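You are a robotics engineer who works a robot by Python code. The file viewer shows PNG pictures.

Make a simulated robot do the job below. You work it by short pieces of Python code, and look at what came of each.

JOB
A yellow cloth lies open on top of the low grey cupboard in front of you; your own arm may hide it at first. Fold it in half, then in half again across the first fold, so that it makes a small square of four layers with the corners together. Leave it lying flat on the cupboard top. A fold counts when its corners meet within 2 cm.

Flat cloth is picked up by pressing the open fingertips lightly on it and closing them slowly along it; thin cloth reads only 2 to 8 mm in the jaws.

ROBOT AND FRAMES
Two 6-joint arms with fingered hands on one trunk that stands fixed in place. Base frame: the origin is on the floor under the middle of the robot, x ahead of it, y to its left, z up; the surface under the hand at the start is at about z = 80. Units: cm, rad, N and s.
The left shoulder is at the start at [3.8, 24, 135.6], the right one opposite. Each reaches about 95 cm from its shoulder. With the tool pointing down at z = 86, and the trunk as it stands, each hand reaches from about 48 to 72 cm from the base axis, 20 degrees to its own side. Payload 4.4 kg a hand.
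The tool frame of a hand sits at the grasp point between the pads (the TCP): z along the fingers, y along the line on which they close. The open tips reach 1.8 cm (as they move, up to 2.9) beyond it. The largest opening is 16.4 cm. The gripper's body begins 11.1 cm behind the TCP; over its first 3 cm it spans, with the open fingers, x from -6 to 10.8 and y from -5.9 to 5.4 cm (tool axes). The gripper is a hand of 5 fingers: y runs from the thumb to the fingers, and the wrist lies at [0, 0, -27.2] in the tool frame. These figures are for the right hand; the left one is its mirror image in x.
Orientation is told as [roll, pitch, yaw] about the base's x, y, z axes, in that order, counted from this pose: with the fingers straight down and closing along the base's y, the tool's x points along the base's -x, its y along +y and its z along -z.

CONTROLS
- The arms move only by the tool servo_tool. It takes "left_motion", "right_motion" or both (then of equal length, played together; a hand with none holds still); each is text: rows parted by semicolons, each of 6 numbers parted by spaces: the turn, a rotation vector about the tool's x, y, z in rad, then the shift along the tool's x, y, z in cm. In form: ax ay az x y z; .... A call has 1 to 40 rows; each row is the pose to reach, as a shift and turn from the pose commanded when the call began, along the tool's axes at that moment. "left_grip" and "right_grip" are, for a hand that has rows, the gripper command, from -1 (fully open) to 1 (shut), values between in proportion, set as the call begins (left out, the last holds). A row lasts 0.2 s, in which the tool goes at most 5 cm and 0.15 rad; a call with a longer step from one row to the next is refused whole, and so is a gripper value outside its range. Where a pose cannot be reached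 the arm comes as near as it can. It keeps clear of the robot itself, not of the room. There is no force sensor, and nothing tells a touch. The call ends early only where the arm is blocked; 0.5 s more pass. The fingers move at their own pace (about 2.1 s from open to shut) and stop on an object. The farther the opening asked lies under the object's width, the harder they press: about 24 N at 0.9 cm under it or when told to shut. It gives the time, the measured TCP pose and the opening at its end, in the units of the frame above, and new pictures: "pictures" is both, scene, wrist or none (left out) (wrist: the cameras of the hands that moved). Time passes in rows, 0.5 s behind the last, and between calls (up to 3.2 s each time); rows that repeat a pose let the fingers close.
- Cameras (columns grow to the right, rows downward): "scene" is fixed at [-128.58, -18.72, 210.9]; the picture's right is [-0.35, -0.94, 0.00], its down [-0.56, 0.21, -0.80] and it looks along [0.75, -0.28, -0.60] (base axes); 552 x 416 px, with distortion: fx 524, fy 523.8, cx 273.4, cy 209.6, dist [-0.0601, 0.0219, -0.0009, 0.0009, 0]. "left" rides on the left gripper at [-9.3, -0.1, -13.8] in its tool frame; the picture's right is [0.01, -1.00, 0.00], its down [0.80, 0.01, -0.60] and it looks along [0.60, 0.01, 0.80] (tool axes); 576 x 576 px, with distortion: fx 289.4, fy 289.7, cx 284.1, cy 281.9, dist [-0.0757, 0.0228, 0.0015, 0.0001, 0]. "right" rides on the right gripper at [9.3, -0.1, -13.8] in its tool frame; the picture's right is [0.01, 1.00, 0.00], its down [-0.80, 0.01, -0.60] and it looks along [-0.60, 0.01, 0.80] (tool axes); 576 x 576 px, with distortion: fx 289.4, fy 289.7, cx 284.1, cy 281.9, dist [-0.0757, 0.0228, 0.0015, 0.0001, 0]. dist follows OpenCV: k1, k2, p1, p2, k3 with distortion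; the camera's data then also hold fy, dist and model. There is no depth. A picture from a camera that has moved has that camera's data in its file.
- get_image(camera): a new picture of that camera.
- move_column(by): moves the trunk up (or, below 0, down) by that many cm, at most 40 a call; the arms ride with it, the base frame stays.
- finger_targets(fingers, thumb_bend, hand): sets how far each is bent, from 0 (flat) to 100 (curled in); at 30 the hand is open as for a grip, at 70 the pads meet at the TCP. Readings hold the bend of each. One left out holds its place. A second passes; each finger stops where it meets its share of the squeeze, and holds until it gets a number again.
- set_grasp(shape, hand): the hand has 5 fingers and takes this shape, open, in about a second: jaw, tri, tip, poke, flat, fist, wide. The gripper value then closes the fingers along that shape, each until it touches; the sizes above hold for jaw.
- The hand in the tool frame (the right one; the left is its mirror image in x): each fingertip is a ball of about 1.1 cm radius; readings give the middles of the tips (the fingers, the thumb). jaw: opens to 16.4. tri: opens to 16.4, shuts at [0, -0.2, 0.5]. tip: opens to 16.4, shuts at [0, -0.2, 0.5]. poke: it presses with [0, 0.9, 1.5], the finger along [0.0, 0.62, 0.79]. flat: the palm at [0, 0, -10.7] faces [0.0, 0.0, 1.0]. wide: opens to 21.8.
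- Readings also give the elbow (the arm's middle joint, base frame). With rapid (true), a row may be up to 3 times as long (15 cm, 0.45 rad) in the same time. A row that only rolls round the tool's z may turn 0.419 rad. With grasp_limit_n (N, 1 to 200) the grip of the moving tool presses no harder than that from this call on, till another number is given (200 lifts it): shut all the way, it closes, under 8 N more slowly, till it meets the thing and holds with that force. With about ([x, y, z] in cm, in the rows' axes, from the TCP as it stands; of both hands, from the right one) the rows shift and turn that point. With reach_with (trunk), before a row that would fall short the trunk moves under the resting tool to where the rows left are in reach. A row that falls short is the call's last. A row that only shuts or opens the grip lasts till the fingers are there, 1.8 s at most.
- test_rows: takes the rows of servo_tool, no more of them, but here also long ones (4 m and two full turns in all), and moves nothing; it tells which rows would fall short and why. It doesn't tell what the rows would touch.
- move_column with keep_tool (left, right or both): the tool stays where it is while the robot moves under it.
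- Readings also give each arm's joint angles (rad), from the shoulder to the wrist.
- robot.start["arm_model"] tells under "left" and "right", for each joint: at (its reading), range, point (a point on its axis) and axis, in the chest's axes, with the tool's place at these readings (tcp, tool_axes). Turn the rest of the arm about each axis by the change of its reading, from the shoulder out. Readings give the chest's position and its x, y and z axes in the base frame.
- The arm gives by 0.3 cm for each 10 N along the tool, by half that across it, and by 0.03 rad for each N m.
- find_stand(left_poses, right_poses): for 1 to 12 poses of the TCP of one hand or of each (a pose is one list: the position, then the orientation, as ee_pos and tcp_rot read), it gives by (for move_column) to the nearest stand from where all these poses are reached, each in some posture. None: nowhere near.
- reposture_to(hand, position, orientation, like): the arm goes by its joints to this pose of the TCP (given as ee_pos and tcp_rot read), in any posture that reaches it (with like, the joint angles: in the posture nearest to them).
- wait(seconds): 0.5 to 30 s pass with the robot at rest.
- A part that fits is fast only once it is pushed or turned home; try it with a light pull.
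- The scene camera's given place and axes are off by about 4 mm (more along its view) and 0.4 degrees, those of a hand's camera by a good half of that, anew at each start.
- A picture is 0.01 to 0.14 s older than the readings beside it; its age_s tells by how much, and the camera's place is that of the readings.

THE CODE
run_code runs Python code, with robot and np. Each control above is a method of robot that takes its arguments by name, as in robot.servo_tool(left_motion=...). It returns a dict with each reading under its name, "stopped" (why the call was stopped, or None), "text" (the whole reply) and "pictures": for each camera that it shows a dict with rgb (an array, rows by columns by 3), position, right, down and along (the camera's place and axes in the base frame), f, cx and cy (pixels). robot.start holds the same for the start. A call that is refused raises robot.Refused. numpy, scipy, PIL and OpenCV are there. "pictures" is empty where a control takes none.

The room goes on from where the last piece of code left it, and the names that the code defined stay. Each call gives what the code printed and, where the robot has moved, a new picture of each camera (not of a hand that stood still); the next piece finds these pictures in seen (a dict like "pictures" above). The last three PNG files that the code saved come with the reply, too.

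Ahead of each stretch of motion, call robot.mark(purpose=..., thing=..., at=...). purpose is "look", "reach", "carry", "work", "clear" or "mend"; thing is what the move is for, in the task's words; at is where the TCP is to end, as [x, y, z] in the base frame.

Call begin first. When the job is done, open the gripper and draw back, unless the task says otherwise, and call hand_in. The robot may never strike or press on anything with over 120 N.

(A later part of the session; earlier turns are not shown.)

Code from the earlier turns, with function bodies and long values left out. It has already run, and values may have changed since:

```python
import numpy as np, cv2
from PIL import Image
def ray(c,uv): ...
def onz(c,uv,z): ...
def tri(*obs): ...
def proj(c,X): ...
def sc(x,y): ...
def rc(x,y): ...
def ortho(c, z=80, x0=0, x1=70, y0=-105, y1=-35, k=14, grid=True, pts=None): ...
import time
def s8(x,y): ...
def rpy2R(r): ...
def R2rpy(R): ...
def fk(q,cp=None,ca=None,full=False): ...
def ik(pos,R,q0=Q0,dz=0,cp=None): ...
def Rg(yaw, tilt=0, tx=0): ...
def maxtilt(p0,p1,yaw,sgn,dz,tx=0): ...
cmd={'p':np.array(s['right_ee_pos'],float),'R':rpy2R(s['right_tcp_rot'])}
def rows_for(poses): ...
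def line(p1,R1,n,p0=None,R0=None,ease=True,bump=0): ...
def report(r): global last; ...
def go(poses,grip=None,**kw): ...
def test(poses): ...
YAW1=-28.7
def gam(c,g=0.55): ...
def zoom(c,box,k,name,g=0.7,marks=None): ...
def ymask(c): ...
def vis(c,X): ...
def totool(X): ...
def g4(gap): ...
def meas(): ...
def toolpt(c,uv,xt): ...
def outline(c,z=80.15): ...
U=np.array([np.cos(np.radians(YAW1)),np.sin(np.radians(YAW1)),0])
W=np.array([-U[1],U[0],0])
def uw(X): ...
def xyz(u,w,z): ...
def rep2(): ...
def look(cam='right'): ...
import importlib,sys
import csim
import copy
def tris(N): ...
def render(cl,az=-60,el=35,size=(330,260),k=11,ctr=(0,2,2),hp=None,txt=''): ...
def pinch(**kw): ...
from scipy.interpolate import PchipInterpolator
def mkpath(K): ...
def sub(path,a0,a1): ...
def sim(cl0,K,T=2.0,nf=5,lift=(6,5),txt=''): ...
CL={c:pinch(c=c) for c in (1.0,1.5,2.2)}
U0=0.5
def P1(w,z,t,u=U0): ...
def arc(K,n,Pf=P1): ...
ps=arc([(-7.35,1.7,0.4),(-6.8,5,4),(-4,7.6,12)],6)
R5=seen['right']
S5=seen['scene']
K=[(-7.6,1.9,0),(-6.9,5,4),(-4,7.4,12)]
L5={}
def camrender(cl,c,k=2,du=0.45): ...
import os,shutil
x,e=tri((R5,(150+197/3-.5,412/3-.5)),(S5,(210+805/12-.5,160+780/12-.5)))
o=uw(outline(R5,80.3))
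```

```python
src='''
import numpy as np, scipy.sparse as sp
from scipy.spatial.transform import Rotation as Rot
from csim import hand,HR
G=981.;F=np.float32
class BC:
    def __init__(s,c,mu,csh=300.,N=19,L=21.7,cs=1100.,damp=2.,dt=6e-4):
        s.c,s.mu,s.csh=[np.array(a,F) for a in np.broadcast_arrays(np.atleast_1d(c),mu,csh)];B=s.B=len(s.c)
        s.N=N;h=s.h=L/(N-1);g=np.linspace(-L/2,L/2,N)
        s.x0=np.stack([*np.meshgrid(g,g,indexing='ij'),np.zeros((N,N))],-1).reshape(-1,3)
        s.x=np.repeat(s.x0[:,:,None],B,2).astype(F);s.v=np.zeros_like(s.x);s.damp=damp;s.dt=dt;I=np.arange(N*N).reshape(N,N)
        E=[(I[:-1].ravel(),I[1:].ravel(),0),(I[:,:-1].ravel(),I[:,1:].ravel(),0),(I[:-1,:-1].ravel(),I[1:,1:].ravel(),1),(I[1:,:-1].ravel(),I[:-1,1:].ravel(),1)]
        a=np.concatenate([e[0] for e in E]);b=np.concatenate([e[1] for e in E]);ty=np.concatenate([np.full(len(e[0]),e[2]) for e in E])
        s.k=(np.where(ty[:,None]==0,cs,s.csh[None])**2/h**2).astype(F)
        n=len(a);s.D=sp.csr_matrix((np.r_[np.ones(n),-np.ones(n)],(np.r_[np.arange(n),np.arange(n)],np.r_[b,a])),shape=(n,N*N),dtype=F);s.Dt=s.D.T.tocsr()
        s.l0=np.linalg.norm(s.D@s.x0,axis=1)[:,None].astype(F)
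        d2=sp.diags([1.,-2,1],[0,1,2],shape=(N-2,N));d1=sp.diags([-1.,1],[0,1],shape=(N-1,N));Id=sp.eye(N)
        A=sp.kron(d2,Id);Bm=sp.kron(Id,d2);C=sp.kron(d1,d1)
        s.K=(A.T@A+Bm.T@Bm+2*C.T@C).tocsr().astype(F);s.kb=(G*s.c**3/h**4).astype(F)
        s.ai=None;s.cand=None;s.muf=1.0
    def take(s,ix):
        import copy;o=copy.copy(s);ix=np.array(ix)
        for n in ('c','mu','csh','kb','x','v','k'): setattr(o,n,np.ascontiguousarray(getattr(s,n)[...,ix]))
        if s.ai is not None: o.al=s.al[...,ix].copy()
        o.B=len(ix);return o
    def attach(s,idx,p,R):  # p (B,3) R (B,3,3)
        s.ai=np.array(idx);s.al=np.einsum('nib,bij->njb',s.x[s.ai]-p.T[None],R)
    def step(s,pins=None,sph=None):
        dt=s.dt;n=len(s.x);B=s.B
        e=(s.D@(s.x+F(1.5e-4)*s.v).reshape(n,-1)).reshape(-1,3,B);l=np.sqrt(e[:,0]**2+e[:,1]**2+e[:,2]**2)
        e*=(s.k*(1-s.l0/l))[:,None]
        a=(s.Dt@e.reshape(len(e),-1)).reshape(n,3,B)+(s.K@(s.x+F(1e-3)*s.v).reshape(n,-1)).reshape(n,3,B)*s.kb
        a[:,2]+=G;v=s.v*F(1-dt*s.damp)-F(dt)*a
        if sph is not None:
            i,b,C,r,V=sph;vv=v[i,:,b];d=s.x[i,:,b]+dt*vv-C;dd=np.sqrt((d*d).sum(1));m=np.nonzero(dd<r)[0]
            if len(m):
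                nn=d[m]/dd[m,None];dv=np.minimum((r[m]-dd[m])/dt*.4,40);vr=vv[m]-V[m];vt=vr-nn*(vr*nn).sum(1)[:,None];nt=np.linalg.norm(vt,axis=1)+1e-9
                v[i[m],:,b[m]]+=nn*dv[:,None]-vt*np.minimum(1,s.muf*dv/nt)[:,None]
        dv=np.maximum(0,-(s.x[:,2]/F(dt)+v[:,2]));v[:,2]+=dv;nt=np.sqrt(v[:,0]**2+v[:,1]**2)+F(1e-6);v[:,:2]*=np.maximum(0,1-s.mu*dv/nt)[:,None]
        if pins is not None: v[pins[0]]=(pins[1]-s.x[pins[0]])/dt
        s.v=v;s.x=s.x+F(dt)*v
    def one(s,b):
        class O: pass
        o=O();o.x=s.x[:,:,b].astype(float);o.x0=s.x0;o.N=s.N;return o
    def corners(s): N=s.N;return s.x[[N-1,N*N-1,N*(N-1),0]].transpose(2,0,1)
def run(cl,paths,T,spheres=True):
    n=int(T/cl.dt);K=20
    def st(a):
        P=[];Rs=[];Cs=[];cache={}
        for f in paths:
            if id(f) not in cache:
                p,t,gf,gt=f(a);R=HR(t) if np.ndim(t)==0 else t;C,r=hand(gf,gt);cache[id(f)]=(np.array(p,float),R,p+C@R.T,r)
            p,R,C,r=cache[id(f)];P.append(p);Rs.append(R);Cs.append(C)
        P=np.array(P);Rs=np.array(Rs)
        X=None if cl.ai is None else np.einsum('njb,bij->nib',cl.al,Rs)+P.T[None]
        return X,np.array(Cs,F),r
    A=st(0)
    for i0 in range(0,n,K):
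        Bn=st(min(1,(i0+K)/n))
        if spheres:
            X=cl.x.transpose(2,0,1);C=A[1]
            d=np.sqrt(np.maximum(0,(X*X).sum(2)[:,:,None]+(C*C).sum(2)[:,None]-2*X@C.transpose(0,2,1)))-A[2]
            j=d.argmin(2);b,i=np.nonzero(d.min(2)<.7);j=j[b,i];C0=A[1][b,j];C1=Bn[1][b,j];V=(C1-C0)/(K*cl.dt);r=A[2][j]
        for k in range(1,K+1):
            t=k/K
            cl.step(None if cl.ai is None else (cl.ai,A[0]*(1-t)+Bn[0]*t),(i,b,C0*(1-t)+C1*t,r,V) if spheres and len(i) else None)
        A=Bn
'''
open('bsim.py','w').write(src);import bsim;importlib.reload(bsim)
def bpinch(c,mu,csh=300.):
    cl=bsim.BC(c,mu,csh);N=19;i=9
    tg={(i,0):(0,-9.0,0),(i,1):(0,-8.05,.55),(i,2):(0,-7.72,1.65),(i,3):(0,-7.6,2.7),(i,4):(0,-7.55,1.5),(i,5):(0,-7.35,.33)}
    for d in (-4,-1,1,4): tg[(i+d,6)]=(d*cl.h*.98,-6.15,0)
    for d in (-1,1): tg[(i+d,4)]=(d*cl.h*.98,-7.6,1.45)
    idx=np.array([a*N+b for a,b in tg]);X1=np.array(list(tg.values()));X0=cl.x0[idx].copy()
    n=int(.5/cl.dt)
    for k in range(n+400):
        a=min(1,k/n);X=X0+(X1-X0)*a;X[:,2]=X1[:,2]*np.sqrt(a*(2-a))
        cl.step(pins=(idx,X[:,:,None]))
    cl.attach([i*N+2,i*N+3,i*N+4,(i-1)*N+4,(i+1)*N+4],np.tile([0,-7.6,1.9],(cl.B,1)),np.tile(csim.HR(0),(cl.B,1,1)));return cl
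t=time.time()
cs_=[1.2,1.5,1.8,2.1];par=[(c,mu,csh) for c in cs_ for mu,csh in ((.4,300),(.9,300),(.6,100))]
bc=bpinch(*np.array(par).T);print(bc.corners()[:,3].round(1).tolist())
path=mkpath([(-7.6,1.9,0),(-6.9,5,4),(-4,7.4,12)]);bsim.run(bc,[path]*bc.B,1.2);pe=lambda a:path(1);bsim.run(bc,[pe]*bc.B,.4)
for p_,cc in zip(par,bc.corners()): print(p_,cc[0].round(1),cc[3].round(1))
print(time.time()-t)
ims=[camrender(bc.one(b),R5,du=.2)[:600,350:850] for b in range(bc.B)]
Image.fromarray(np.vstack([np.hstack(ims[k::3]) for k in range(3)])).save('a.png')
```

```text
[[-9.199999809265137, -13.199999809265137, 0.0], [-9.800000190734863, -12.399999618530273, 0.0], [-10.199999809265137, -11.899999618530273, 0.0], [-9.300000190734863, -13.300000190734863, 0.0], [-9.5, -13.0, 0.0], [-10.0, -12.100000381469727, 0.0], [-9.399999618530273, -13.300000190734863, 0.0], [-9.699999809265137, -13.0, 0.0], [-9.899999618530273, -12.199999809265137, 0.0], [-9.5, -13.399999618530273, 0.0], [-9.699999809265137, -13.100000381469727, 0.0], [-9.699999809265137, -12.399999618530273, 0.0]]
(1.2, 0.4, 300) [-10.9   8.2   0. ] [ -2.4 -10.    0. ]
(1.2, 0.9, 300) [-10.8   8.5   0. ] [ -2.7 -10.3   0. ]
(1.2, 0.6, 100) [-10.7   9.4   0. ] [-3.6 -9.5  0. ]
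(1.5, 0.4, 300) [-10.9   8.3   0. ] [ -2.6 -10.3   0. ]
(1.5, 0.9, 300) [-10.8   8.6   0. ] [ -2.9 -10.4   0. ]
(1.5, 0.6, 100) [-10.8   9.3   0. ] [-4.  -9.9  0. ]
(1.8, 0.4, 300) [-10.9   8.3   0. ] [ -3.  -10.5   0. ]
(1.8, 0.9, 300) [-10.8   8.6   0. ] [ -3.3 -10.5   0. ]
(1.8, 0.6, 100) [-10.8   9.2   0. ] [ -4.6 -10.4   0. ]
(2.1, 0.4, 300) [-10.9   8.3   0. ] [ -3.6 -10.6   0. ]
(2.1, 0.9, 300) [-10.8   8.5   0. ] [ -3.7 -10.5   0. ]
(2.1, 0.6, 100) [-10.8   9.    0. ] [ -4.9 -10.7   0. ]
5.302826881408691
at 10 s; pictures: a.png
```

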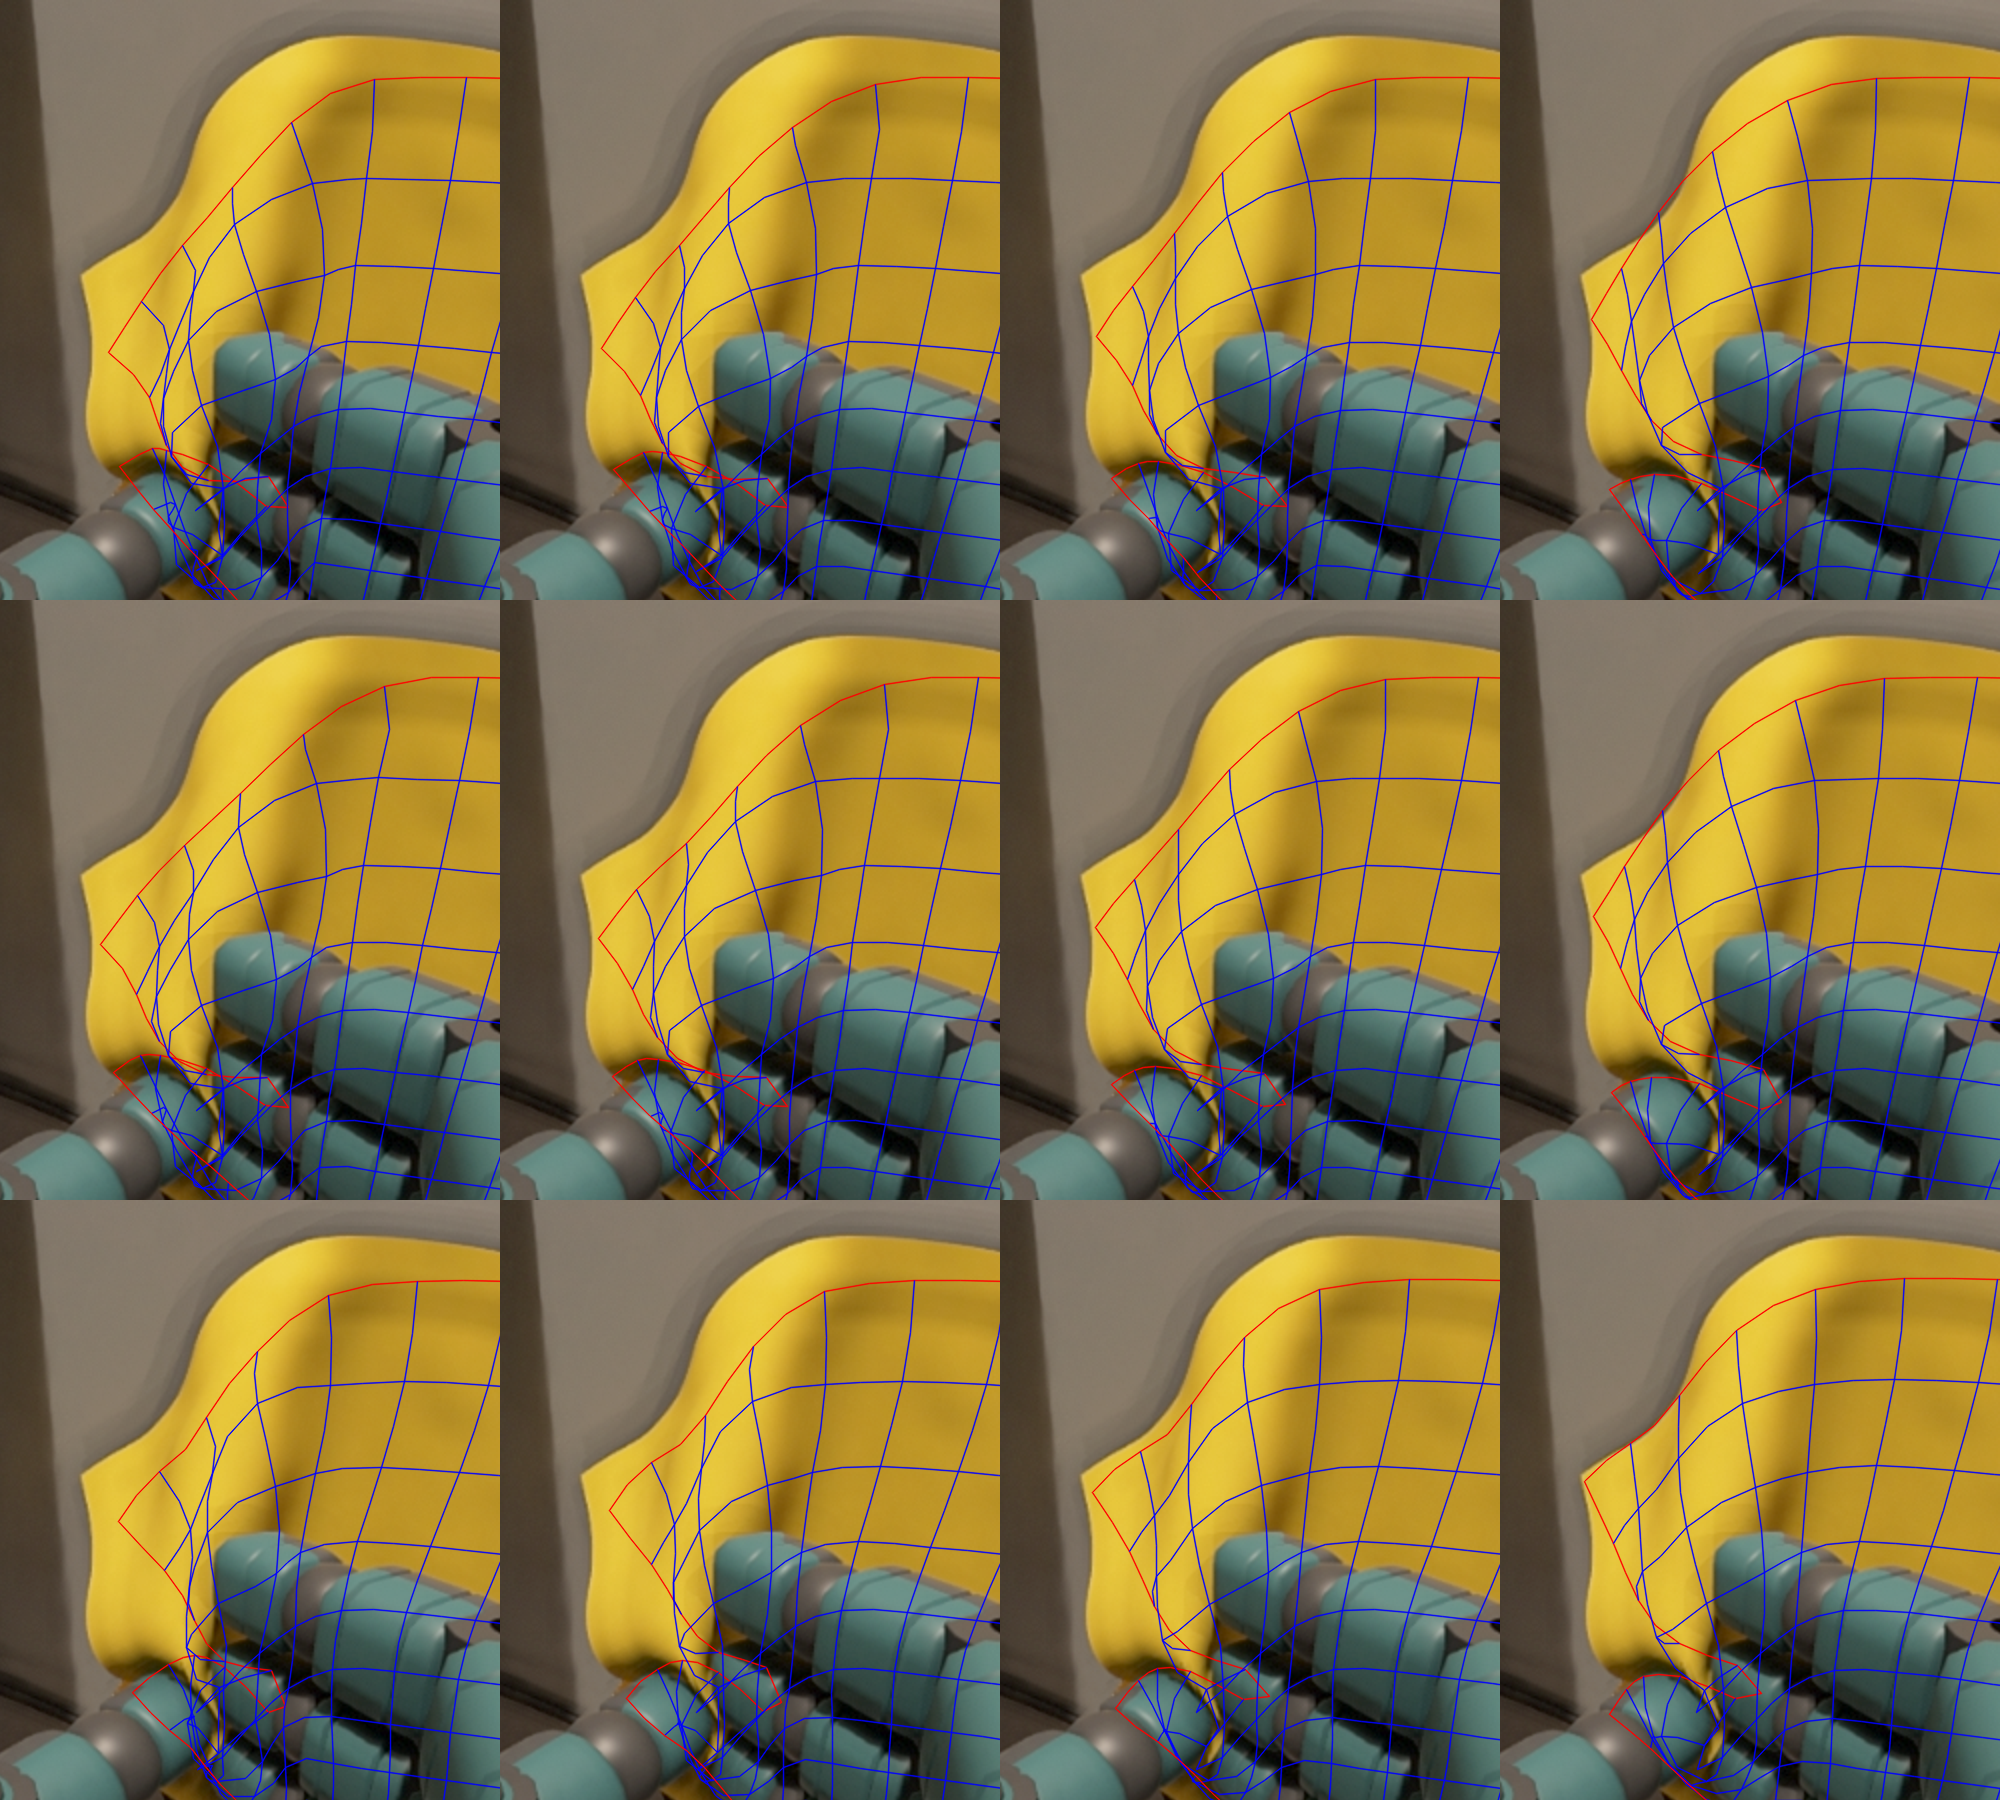

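```python
t=time.time()
par=[(c,mu,csh) for c in (1.5,1.8,2.1,2.4) for mu,csh in ((.4,200),(.9,200),(.6,100))]
base=bpinch(*np.array(par).T);path=mkpath([(-7.6,1.9,0),(-6.9,5,4),(-4,7.4,12)]);bsim.run(base,[path]*base.B,1.2);bsim.run(base,[lambda a:path(1)]*base.B,.3)
def trial(K,ret=(6,5),T=1.2,op=(.8,.8),Tr=.6,hold=.25):
    cl=base.take(range(base.B));B=cl.B;path=mkpath([(-4,7.4,12)]+K)
    bsim.run(cl,[path]*B,T);p,tl,_,_=path(1);bsim.run(cl,[lambda a:(p,tl,0,0)]*B,.2)
    pre=cl.take(range(B));cl.ai=None
    bsim.run(cl,[lambda a:(p,tl,op[0]*a,op[1]*a)]*B,hold)
    bsim.run(cl,[lambda a:(p+np.array([0,ret[0]*a,ret[1]*a*a]),tl,*op)]*B,Tr);bsim.run(cl,[lambda a:(p,tl,*op)]*B,.5,spheres=False)
    return cl,pre
def summ(cl):
    C=cl.corners();return ' '.join(('%5.1f'%(c[3,1]-c[0,1]) if abs(c[3,0]-c[0,0])<1.5 and abs(c[2,0]-c[1,0])<1.5 else '    x') for c in C)
for K in ([(0,7,20),(3.2,2.6,25)],[(0,7.5,20),(3,4.5,25)],[(0,7.5,20),(2,6.5,25)],[(0,7.5,20),(4.5,4,25)],[(-1,5,20),(3.2,3,25)]):
    for op in ((1,1),(2.5,2.5)):
        cl,pre=trial(K,op=op,hold=op[0]/3.9);print(K,op,summ(cl))
print(time.time()-t)
```

```text
[(0, 7, 20), (3.2, 2.6, 25)] (1, 1)     x     x     x     x     x     x     x     x     x     x     x     x
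[(0, 7, 20), (3.2, 2.6, 25)] (2.5, 2.5)     x     x     x     x     x     x     x     x     x     x     x     x
[(0, 7.5, 20), (3, 4.5, 25)] (1, 1)     x     x     x     x     x     x     x     x     x     x     x     x
[(0, 7.5, 20), (3, 4.5, 25)] (2.5, 2.5)     x     x     x     x     x     x     x     x     x     x     x     x
[(0, 7.5, 20), (2, 6.5, 25)] (1, 1)     x     x     x     x     x     x     x     x     x -21.7 -21.6     x
[(0, 7.5, 20), (2, 6.5, 25)] (2.5, 2.5)     x     x     x     x     x     x     x     x     x -21.7 -21.6     x
[(0, 7.5, 20), (4.5, 4, 25)] (1, 1)     x     x     x     x     x     x     x     x     x     x     x     x
[(0, 7.5, 20), (4.5, 4, 25)] (2.5, 2.5)     x     x     x     x     x     x     x     x     x     x     x     x
[(-1, 5, 20), (3.2, 3, 25)] (1, 1)     x     x     x     x     x     x  -9.6     x     x     x     x     x
[(-1, 5, 20), (3.2, 3, 25)] (2.5, 2.5)     x     x     x     x     x     x  -7.2     x     x     x     x     x
72.22802782058716
at 10 s; pictures: none, as the robot has not moved
```

```python
t=time.time()
def sheet(cls,ix,name,az=-150,el=45):
    Image.fromarray(np.vstack([np.hstack([render(cl.one(b),az=az,el=el,size=(300,240),k=9,ctr=(0,1,1),txt='c%.1f mu%.1f s%d'%(cl.c[b],cl.mu[b],cl.csh[b])) for b in ix]) for cl in cls])).save(name)
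out=[]
for K in ([(0,7.5,20),(4,3,25)],[(0,8,20),(4,6,25),(6,3,25)],[(0,9,20),(5,7,25),(8,3,25)],[(0,9,20),(6,8,25),(10,3,25)]):
    for op in ((.6,2.5),):
        cl,pre=trial(K,op=op,hold=.3);print(K,op,summ(cl));out+=[pre,cl];print(cl.corners()[[4,7,10]].round(1).tolist())
sheet(out,[0,3,5,6,8,9],'a.png')
print(time.time()-t)
```

```text
[(0, 7.5, 20), (4, 3, 25)] (0.6, 2.5)     x     x     x     x     x     x     x     x     x     x     x     x
[[[-10.800000190734863, 8.800000190734863, 0.0], [10.800000190734863, 8.800000190734863, 0.0], [1.2999999523162842, -5.599999904632568, 0.0], [-1.2999999523162842, -5.599999904632568, 0.0]], [[-10.800000190734863, 8.699999809265137, 0.0], [10.800000190734863, 8.699999809265137, 0.0], [2.200000047683716, -5.699999809265137, 0.0], [-2.200000047683716, -5.699999809265137, 0.0]], [[-10.800000190734863, 8.699999809265137, 0.0], [10.800000190734863, 8.699999809265137, 0.0], [3.0, -5.699999809265137, 0.0], [-3.0, -5.699999809265137, 0.0]]]
[(0, 8, 20), (4, 6, 25), (6, 3, 25)] (0.6, 2.5)     x     x     x     x     x     x  -4.8     x     x  -7.2  -4.8     x
[[[-10.800000190734863, 8.800000190734863, 0.0], [10.800000190734863, 8.800000190734863, 0.0], [0.4000000059604645, -3.5999999046325684, 0.0], [-0.4000000059604645, -3.5999999046325684, 0.0]], [[-10.800000190734863, 8.699999809265137, 0.0], [10.800000190734863, 8.699999809265137, 0.0], [5.5, -2.5, 0.0], [-5.5, -2.5, 0.0]], [[-10.800000190734863, 8.699999809265137, 0.0], [10.800000190734863, 8.699999809265137, 0.0], [10.600000381469727, 3.9000000953674316, 0.0], [-10.600000381469727, 3.9000000953674316, 0.0]]]
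[(0, 9, 20), (5, 7, 25), (8, 3, 25)] (0.6, 2.5)     x     x     x  -4.8     x     x  -2.4     x     x  -4.8  -4.9   4.8
[[[-10.800000190734863, 8.800000190734863, 0.0], [10.800000190734863, 8.800000190734863, 0.0], [2.0999999046325684, -1.2999999523162842, 0.0], [-2.0999999046325684, -1.2999999523162842, 0.0]], [[-10.800000190734863, 8.699999809265137, 0.0], [10.800000190734863, 8.699999809265137, 0.0], [7.599999904632568, 0.699999988079071, 0.0], [-7.599999904632568, 0.699999988079071, 0.0]], [[-10.800000190734863, 8.699999809265137, 0.0], [10.800000190734863, 8.699999809265137, 0.0], [10.800000190734863, 3.799999952316284, 0.0], [-10.800000190734863, 3.799999952316284, 0.0]]]
[(0, 9, 20), (6, 8, 25), (10, 3, 25)] (0.6, 2.5)     x     x     x     x     x     x  -4.8     x     x  -4.8  -3.0  -4.8
[[[-10.800000190734863, 8.800000190734863, 0.0], [10.800000190734863, 8.800000190734863, 0.0], [1.7999999523162842, 0.699999988079071, -0.0], [-1.7999999523162842, 0.699999988079071, -0.0]], [[-10.800000190734863, 8.699999809265137, 0.0], [10.800000190734863, 8.699999809265137, 0.0], [7.0, 2.4000000953674316, -0.0], [-7.0, 2.4000000953674316, 0.0]], [[-10.800000190734863, 8.699999809265137, 0.0], [10.800000190734863, 8.699999809265137, 0.0], [10.800000190734863, 5.599999904632568, 0.0], [-10.800000190734863, 5.599999904632568, 0.0]]]
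27.16447138786316
at 10 s; pictures: a.png
```

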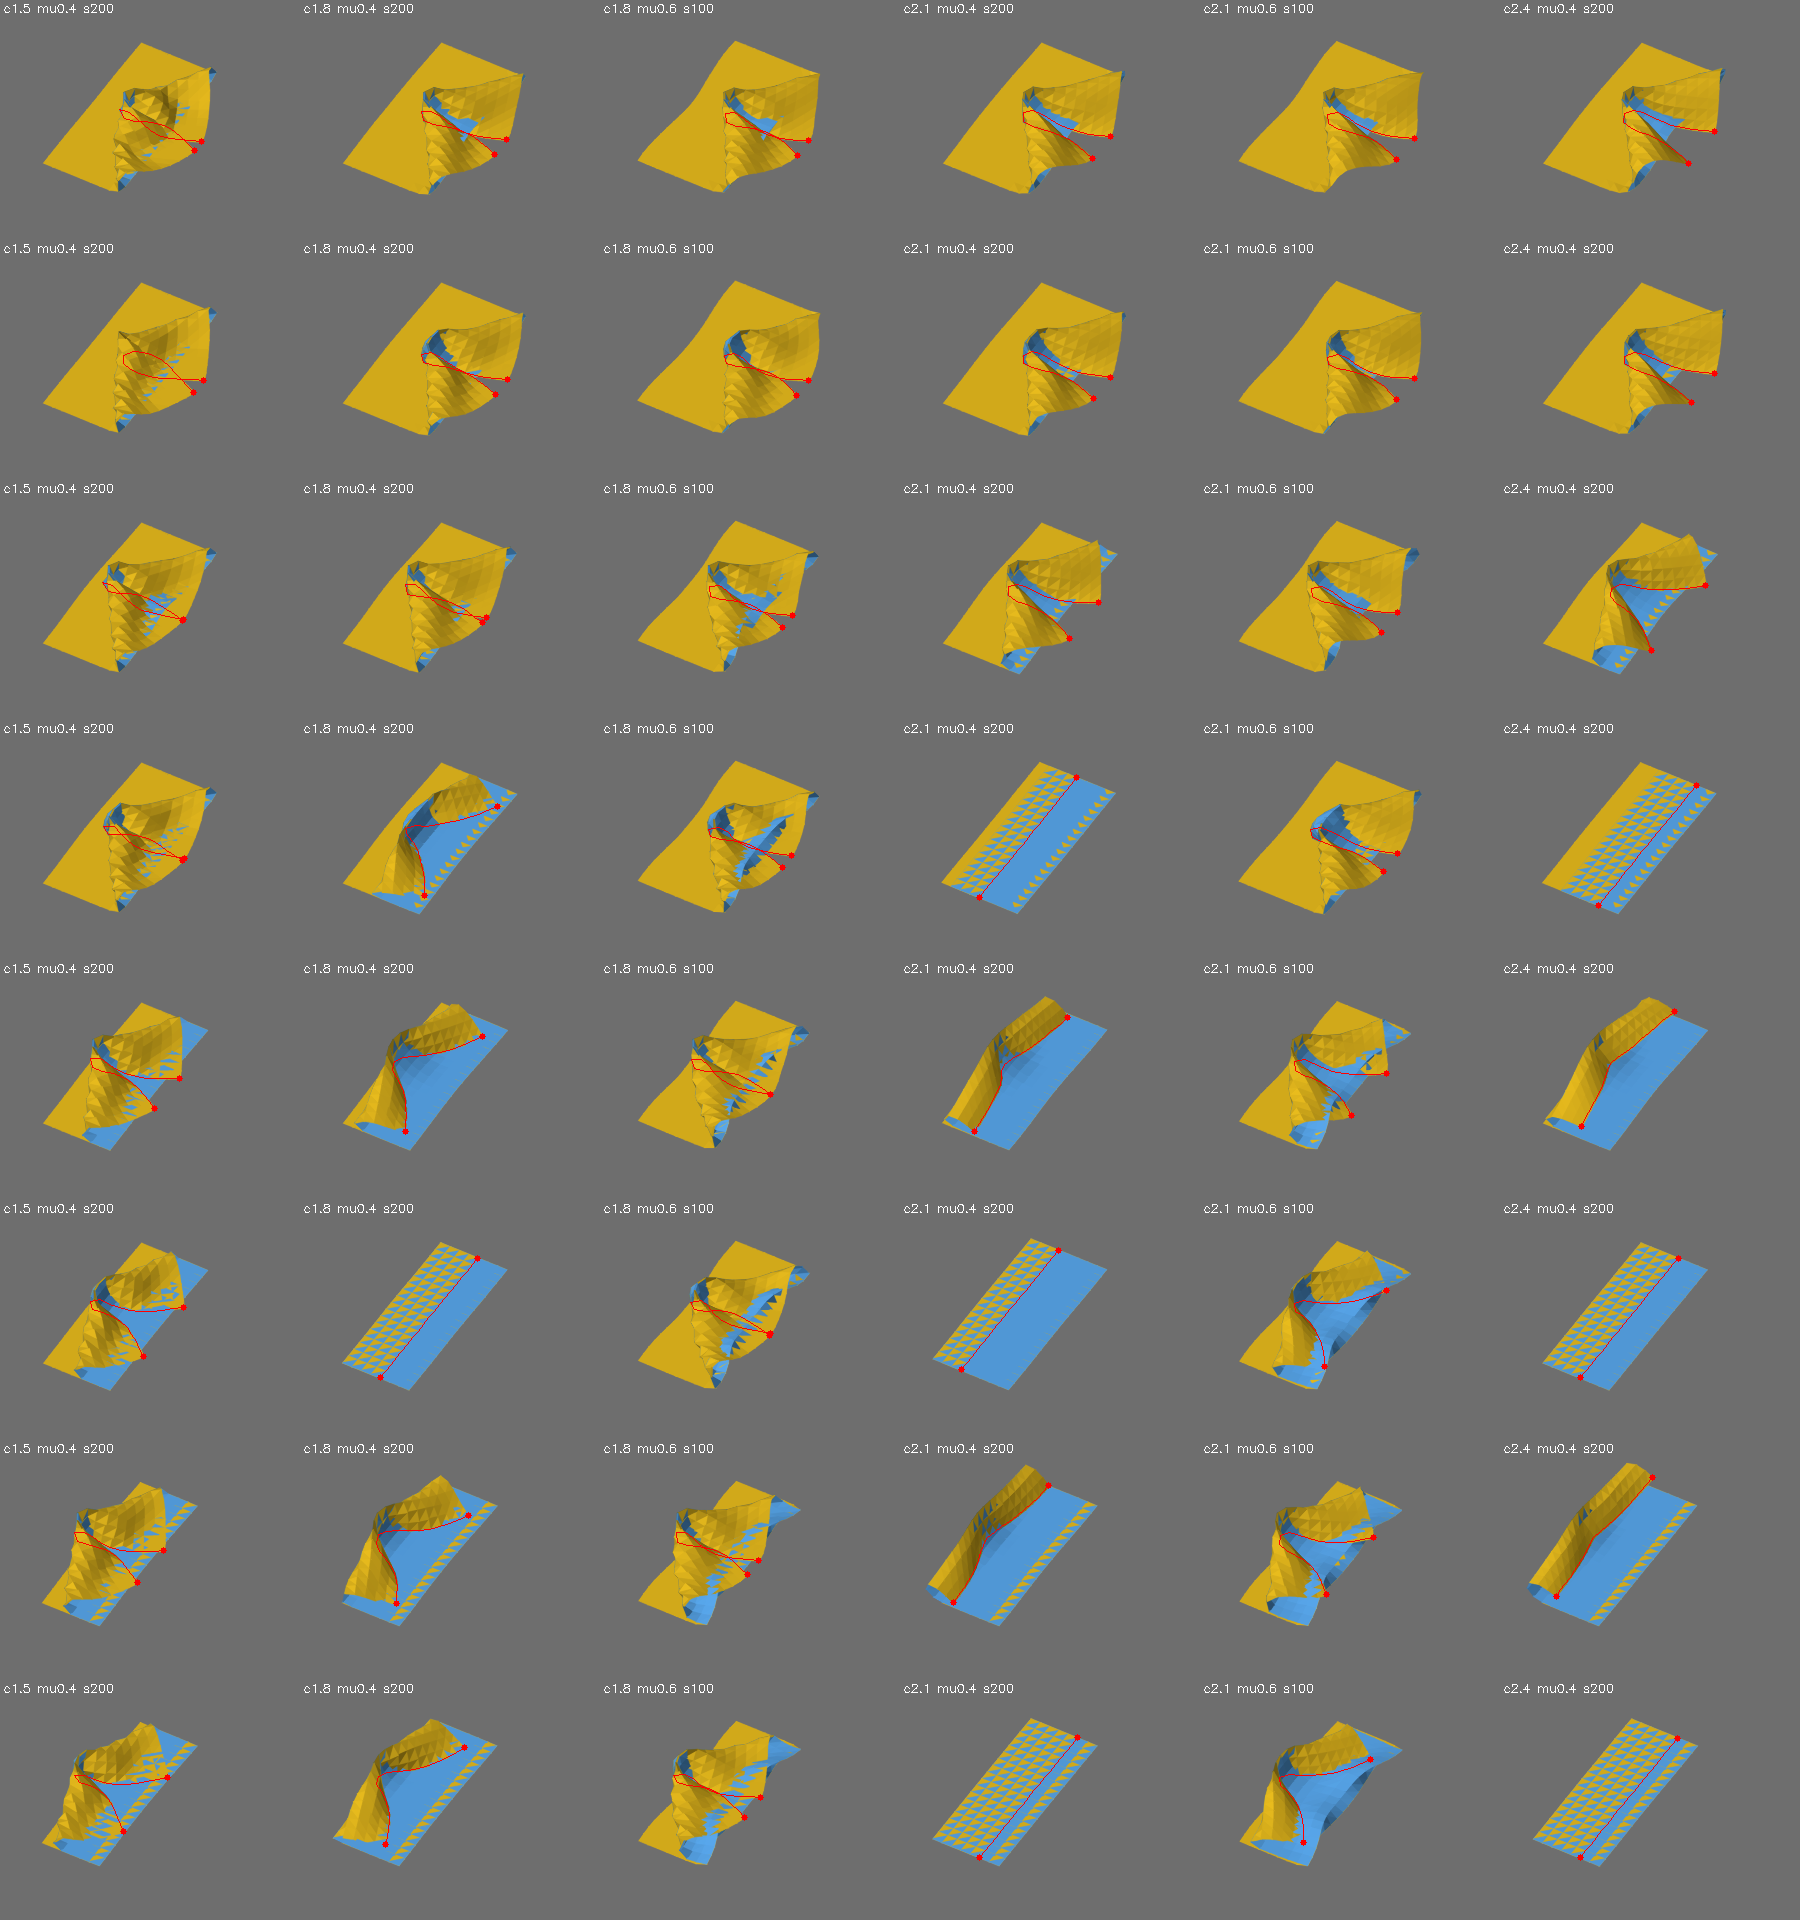

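```python
src=open('bsim.py').read()
src=src.replace("s.K=(A.T@A+Bm.T@Bm+2*C.T@C).tocsr().astype(F);","s.A2=sp.vstack([A,Bm,C*2**.5]).tocsr().astype(F);s.A2t=s.A2.T.tocsr();s.n2=2*A.shape[0];s.J=None;s.it=0;s.th=.25;s.self=True;s.T=np.r_[np.stack([I[:-1,:-1],I[1:,:-1],I[1:,1:]],-1).reshape(-1,3),np.stack([I[:-1,:-1],I[1:,1:],I[:-1,1:]],-1).reshape(-1,3)];s.c0=s.x0[s.T].mean(1);")
src=src.replace("a=(s.Dt@e.reshape(len(e),-1)).reshape(n,3,B)+(s.K@(s.x+F(1e-3)*s.v).reshape(n,-1)).reshape(n,3,B)*s.kb",
"""q=(s.A2@(s.x+F(6e-4)*s.v).reshape(n,-1)).reshape(-1,3,B);w=q[:s.n2];r2=(w[:,0]**2+w[:,1]**2+w[:,2]**2)*F(.25/s.h**2)
        w*=np.minimum(1+r2*(.67+r2*(.3+2*r2)),F(3.5))[:,None]
        a=(s.Dt@e.reshape(len(e),-1)).reshape(n,3,B)+(s.A2t@q.reshape(len(q),-1)).reshape(n,3,B)*s.kb
        if s.self:
            if s.it%12==0: s.refresh()
            s.it+=1
            if s.J is not None:
                X=s.x.transpose(0,2,1).reshape(-1,3);Vv=s.v.transpose(0,2,1).reshape(-1,3);d=s.J@(X+F(6e-4)*Vv);dn=(d*s.cn).sum(1);kk=F(.10/dt**2)
                fn=np.maximum(0,np.minimum(s.th-dn,.25))*kk;t=d-s.d0;t-=s.cn*(t*s.cn).sum(1)[:,None];nt=np.sqrt((t*t).sum(1))+F(1e-9)
                f=s.cn*fn[:,None]-t*np.minimum(kk,s.cmu*fn/nt)[:,None]
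                a-=(s.Jt@f).reshape(n,B,3).transpose(0,2,1)""")
src=src.replace("    def one(s,b):","""    def refresh(s):
        from scipy.spatial import cKDTree
        B=s.B;n=len(s.x);X=s.x.transpose(0,2,1)+np.arange(B)[None,:,None]*np.array([100,0,0],F);Xf=X.reshape(-1,3);Cn=X[s.T].mean(1).reshape(-1,3)
        m=cKDTree(Xf,balanced_tree=False).sparse_distance_matrix(cKDTree(Cn,balanced_tree=False),s.h*.85,output_type='ndarray');i=m['i']//B;b=m['i']%B;j=m['j']//B
        k=np.abs(s.x0[i,:2]-s.c0[j,:2]).max(1)>1.7*s.h;i=i[k];b=b[k];j=j[k];T=s.T[j]
        x=s.x[i,:,b];p0=s.x[T[:,0],:,b];e1=s.x[T[:,1],:,b]-p0;e2=s.x[T[:,2],:,b]-p0;nn=np.cross(e1,e2);a2=(nn*nn).sum(1)+1e-9;r=x-p0
        w1=(np.cross(r,e2)*nn).sum(1)/a2;w2=(np.cross(e1,r)*nn).sum(1)/a2;w0=1-w1-w2;nn/=np.sqrt(a2)[:,None];d=(r*nn).sum(1)
        k=(np.minimum(np.minimum(w0,w1),w2)>-.03)&(abs(d)<.7)
        if not k.any(): s.J=None;return
        i,b,T,nn,d=i[k],b[k],T[k],nn[k],d[k];Wt=np.c_[np.ones(len(i)),-w0[k],-w1[k],-w2[k]].astype(F)
        s.J=sp.csr_matrix((Wt.ravel(),(np.c_[i,T]*B+b[:,None]).ravel(),np.arange(len(i)+1)*4),shape=(len(i),n*B));s.Jt=s.J.T
        s.cn=(nn*np.sign(d)[:,None]).astype(F);s.d0=s.J@s.x.transpose(0,2,1).reshape(-1,3);s.cmu=s.mu[b]
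    def one(s,b):""")
src=src.replace("o.B=len(ix);return o","o.B=len(ix);o.it=0;o.J=None;return o").replace("cs=1100.,damp=2.,dt=6e-4","cs=900.,damp=2.,dt=5e-4")
open('bsim.py','w').write(src);importlib.reload(bsim)
t=time.time()
par=[(c,mu,csh) for c in (1.4,1.7,2.0) for mu,csh in ((.4,200),(.8,120))]
base=bpinch(*np.array(par).T);path=mkpath([(-7.6,1.9,0),(-6.9,5,4),(-4,7.4,12)]);bsim.run(base,[path]*base.B,1.2);bsim.run(base,[lambda a:path(1)]*base.B,.3)
for p_,cc in zip(par,base.corners()): print(p_,cc[0].round(1),cc[3].round(1))
ims=[camrender(base.one(b),R5,du=-.3)[:600,350:850] for b in range(base.B)]
Image.fromarray(np.vstack([np.hstack(ims[k::2]) for k in range(2)])).save('b.png')
out=[]
for K in ([(0,7.5,20),(4,3,25)],[(0,8,20),(4,6,25),(6,3,25)],[(0,9,20),(5,7,25),(8,3,25)]):
    cl,pre=trial(K,op=(.6,2.5),hold=.3);print(K,summ(cl));out+=[pre,cl]
sheet(out,range(6),'a.png')
print(time.time()-t)
```

```text
Traceback (most recent call last):
  File "code27", line 30, in <module>
    open('bsim.py','w').write(src);importlib.reload(bsim)
                                   ~~~~~~~~~~~~~~~~^^^^^^
ImportError: module bsim not in sys.modules
at 10 s; pictures: none, as the robot has not moved
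```

```python
import types
def load(name,extra=None):
    m=types.ModuleType(name);m.__dict__.update(extra or {});exec(open(name+'.py').read().replace('from csim import hand,HR',''),m.__dict__);return m
csim=load('csim');bsim=load('bsim',dict(hand=csim.hand,HR=csim.HR))
t=time.time()
par=[(c,mu,csh) for c in (1.4,1.7,2.0) for mu,csh in ((.4,200),(.8,120))]
base=bpinch(*np.array(par).T);path=mkpath([(-7.6,1.9,0),(-6.9,5,4),(-4,7.4,12)]);bsim.run(base,[path]*base.B,1.2);bsim.run(base,[lambda a:path(1)]*base.B,.3)
for p_,cc in zip(par,base.corners()): print(p_,cc[0].round(1),cc[3].round(1))
ims=[camrender(base.one(b),R5,du=-.3)[:600,350:850] for b in range(base.B)]
Image.fromarray(np.vstack([np.hstack(ims[k::2]) for k in range(2)])).save('b.png')
out=[]
for K in ([(0,7.5,20),(4,3,25)],[(0,8,20),(4,6,25),(6,3,25)],[(0,9,20),(5,7,25),(8,3,25)]):
    cl,pre=trial(K,op=(.6,2.5),hold=.3);print(K,summ(cl));out+=[pre,cl]
sheet(out,range(6),'a.png')
print(time.time()-t)
```

```text
(1.4, 0.4, 200) [-10.8   8.4   0. ] [ -3.1 -10.5   0. ]
(1.4, 0.8, 120) [-10.7   9.5   0. ] [ -4.3 -10.2   0. ]
(1.7, 0.4, 200) [-10.9   8.4   0. ] [ -3.5 -10.8   0. ]
(1.7, 0.8, 120) [-10.7   9.4   0. ] [ -4.7 -10.5   0. ]
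(2.0, 0.4, 200) [-10.9   8.4   0. ] [ -3.8 -11.    0. ]
(2.0, 0.8, 120) [-10.7   9.3   0. ] [ -5.  -10.7   0. ]
[(0, 7.5, 20), (4, 3, 25)]     x     x     x     x   2.1     x
[(0, 8, 20), (4, 6, 25), (6, 3, 25)]     x     x   3.2     x   3.5     x
[(0, 9, 20), (5, 7, 25), (8, 3, 25)]     x     x  -3.6     x   5.7   4.5
67.13596987724304
at 10 s; pictures: b.png, a.png
```

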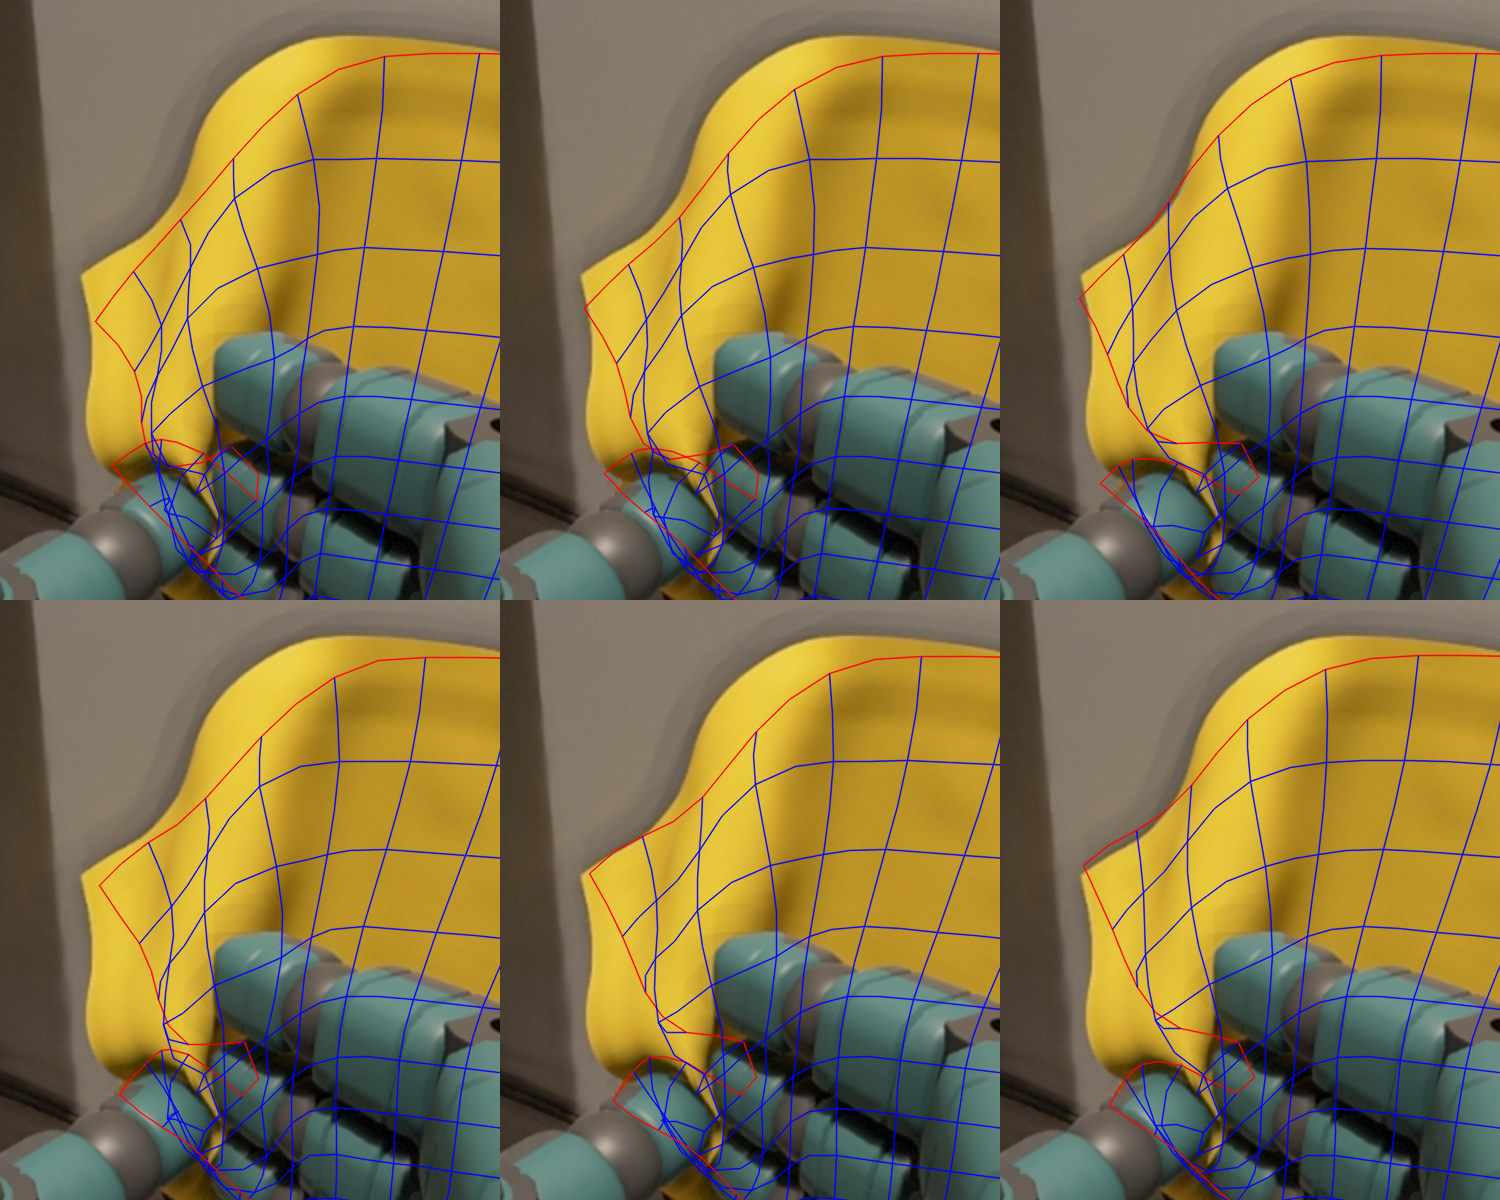

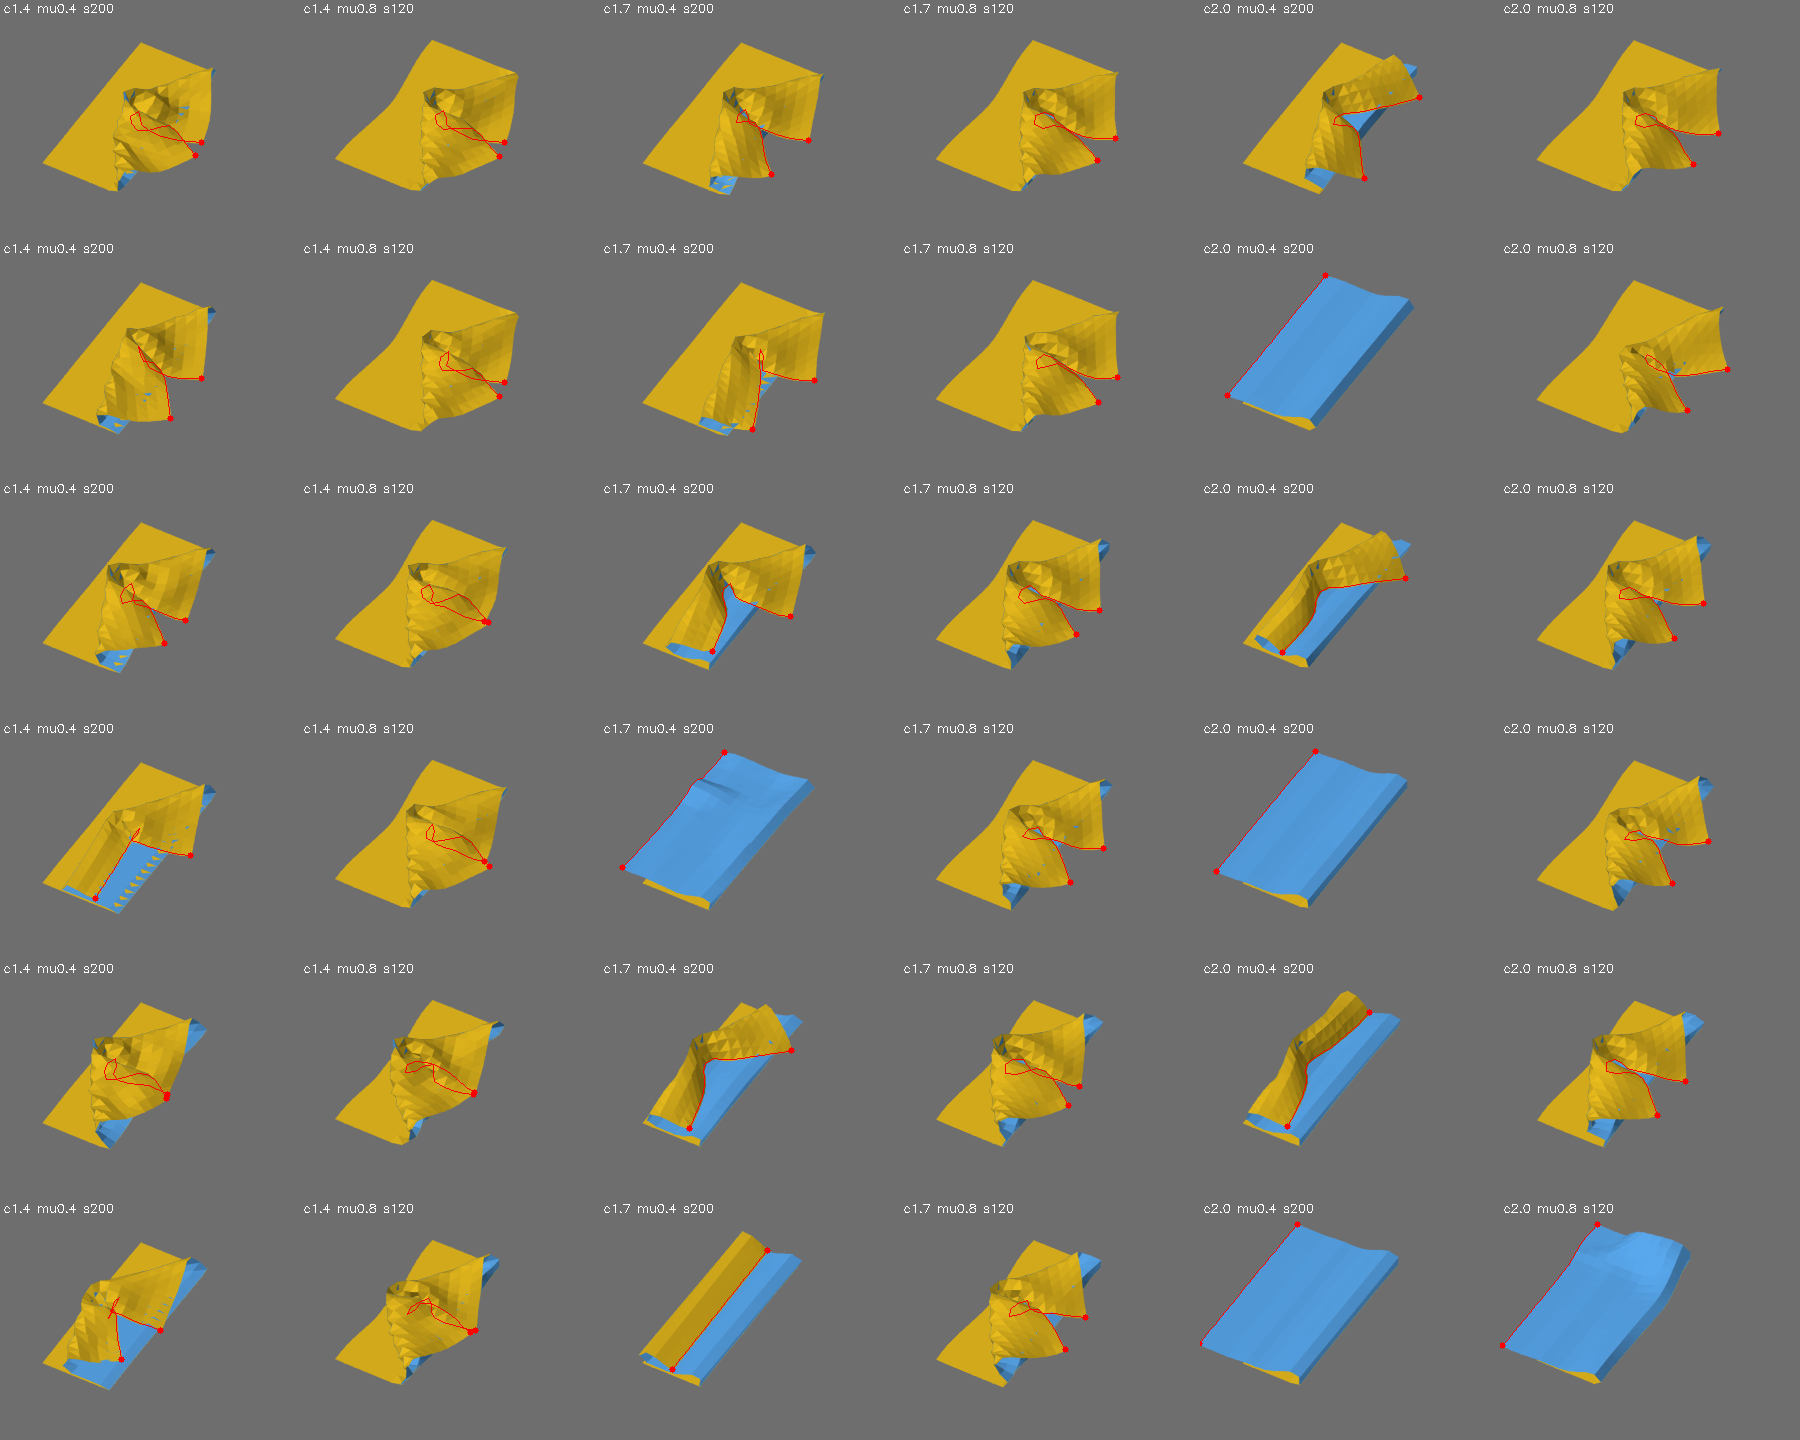

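```python
t=time.time()
par=[(c,mu,csh) for c in (1.7,2.0,2.3) for mu,csh in ((.5,200),(.8,140))]
base=bpinch(*np.array(par).T);path=mkpath([(-7.6,1.9,0),(-6.9,5,4),(-4,7.4,12)]);bsim.run(base,[path]*base.B,1.2);bsim.run(base,[lambda a:path(1)]*base.B,.3)
def pc(cl): return ' '.join('(%.0f,%.0f)'%(c[3,0],c[3,1]) for c in cl.corners())
out=[]
for K,T in (([(-1,5.2,20),(2.2,3.0,25)],1.0),([(-2,4,20),(2.2,2.4,25)],1.0),([(-1,4.5,20),(6,2.6,25),(2.6,2.4,25)],1.8),([(-1,5.2,30),(2.2,3.0,45)],1.0),([(-1,5.2,12),(3,2.4,10)],1.0),([(-1,5.2,20),(2.2,3.0,25)],.25)):
    cl,pre=trial(K,op=(.6,2.5),hold=.3,T=T);print(K,T,pc(pre),'|',summ(cl));out+=[pre]
sheet(out,range(6),'a.png')
print(time.time()-t)
```

```text
[(-1, 5.2, 20), (2.2, 3.0, 25)] 1.0 (-3,-7) (-3,-8) (-4,-7) (-4,-8) (-5,-6) (-4,-7) |     x     x -21.7     x -21.7     x
[(-2, 4, 20), (2.2, 2.4, 25)] 1.0 (-3,-7) (-3,-8) (-5,-6) (-3,-7) (-7,-6) (-4,-7) |     x     x     x -21.7 -21.7 -21.7
[(-1, 4.5, 20), (6, 2.6, 25), (2.6, 2.4, 25)] 1.8 (-11,-1) (-5,-6) (-10,-2) (-10,-2) (-11,1) (-10,0) |  -8.4     x   3.6   0.1   4.0   3.4
[(-1, 5.2, 30), (2.2, 3.0, 45)] 1.0 (-3,-7) (-3,-8) (-4,-7) (-4,-7) (-6,-6) (-4,-7) |     x     x -21.7 -21.7 -21.7 -21.7
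[(-1, 5.2, 12), (3, 2.4, 10)] 1.0 (-6,-6) (-4,-7) (-7,-5) (-4,-7) (-8,-4) (-4,-7) |  -9.5     x  -0.1  -4.7  -1.7  -0.8
[(-1, 5.2, 20), (2.2, 3.0, 25)] 0.25 (-5,-7) (-3,-7) (-5,-6) (-3,-7) (-6,-7) (-4,-7) | -12.4     x -21.7     x -21.7   4.1
106.42052459716797
at 10 s; pictures: a.png
```

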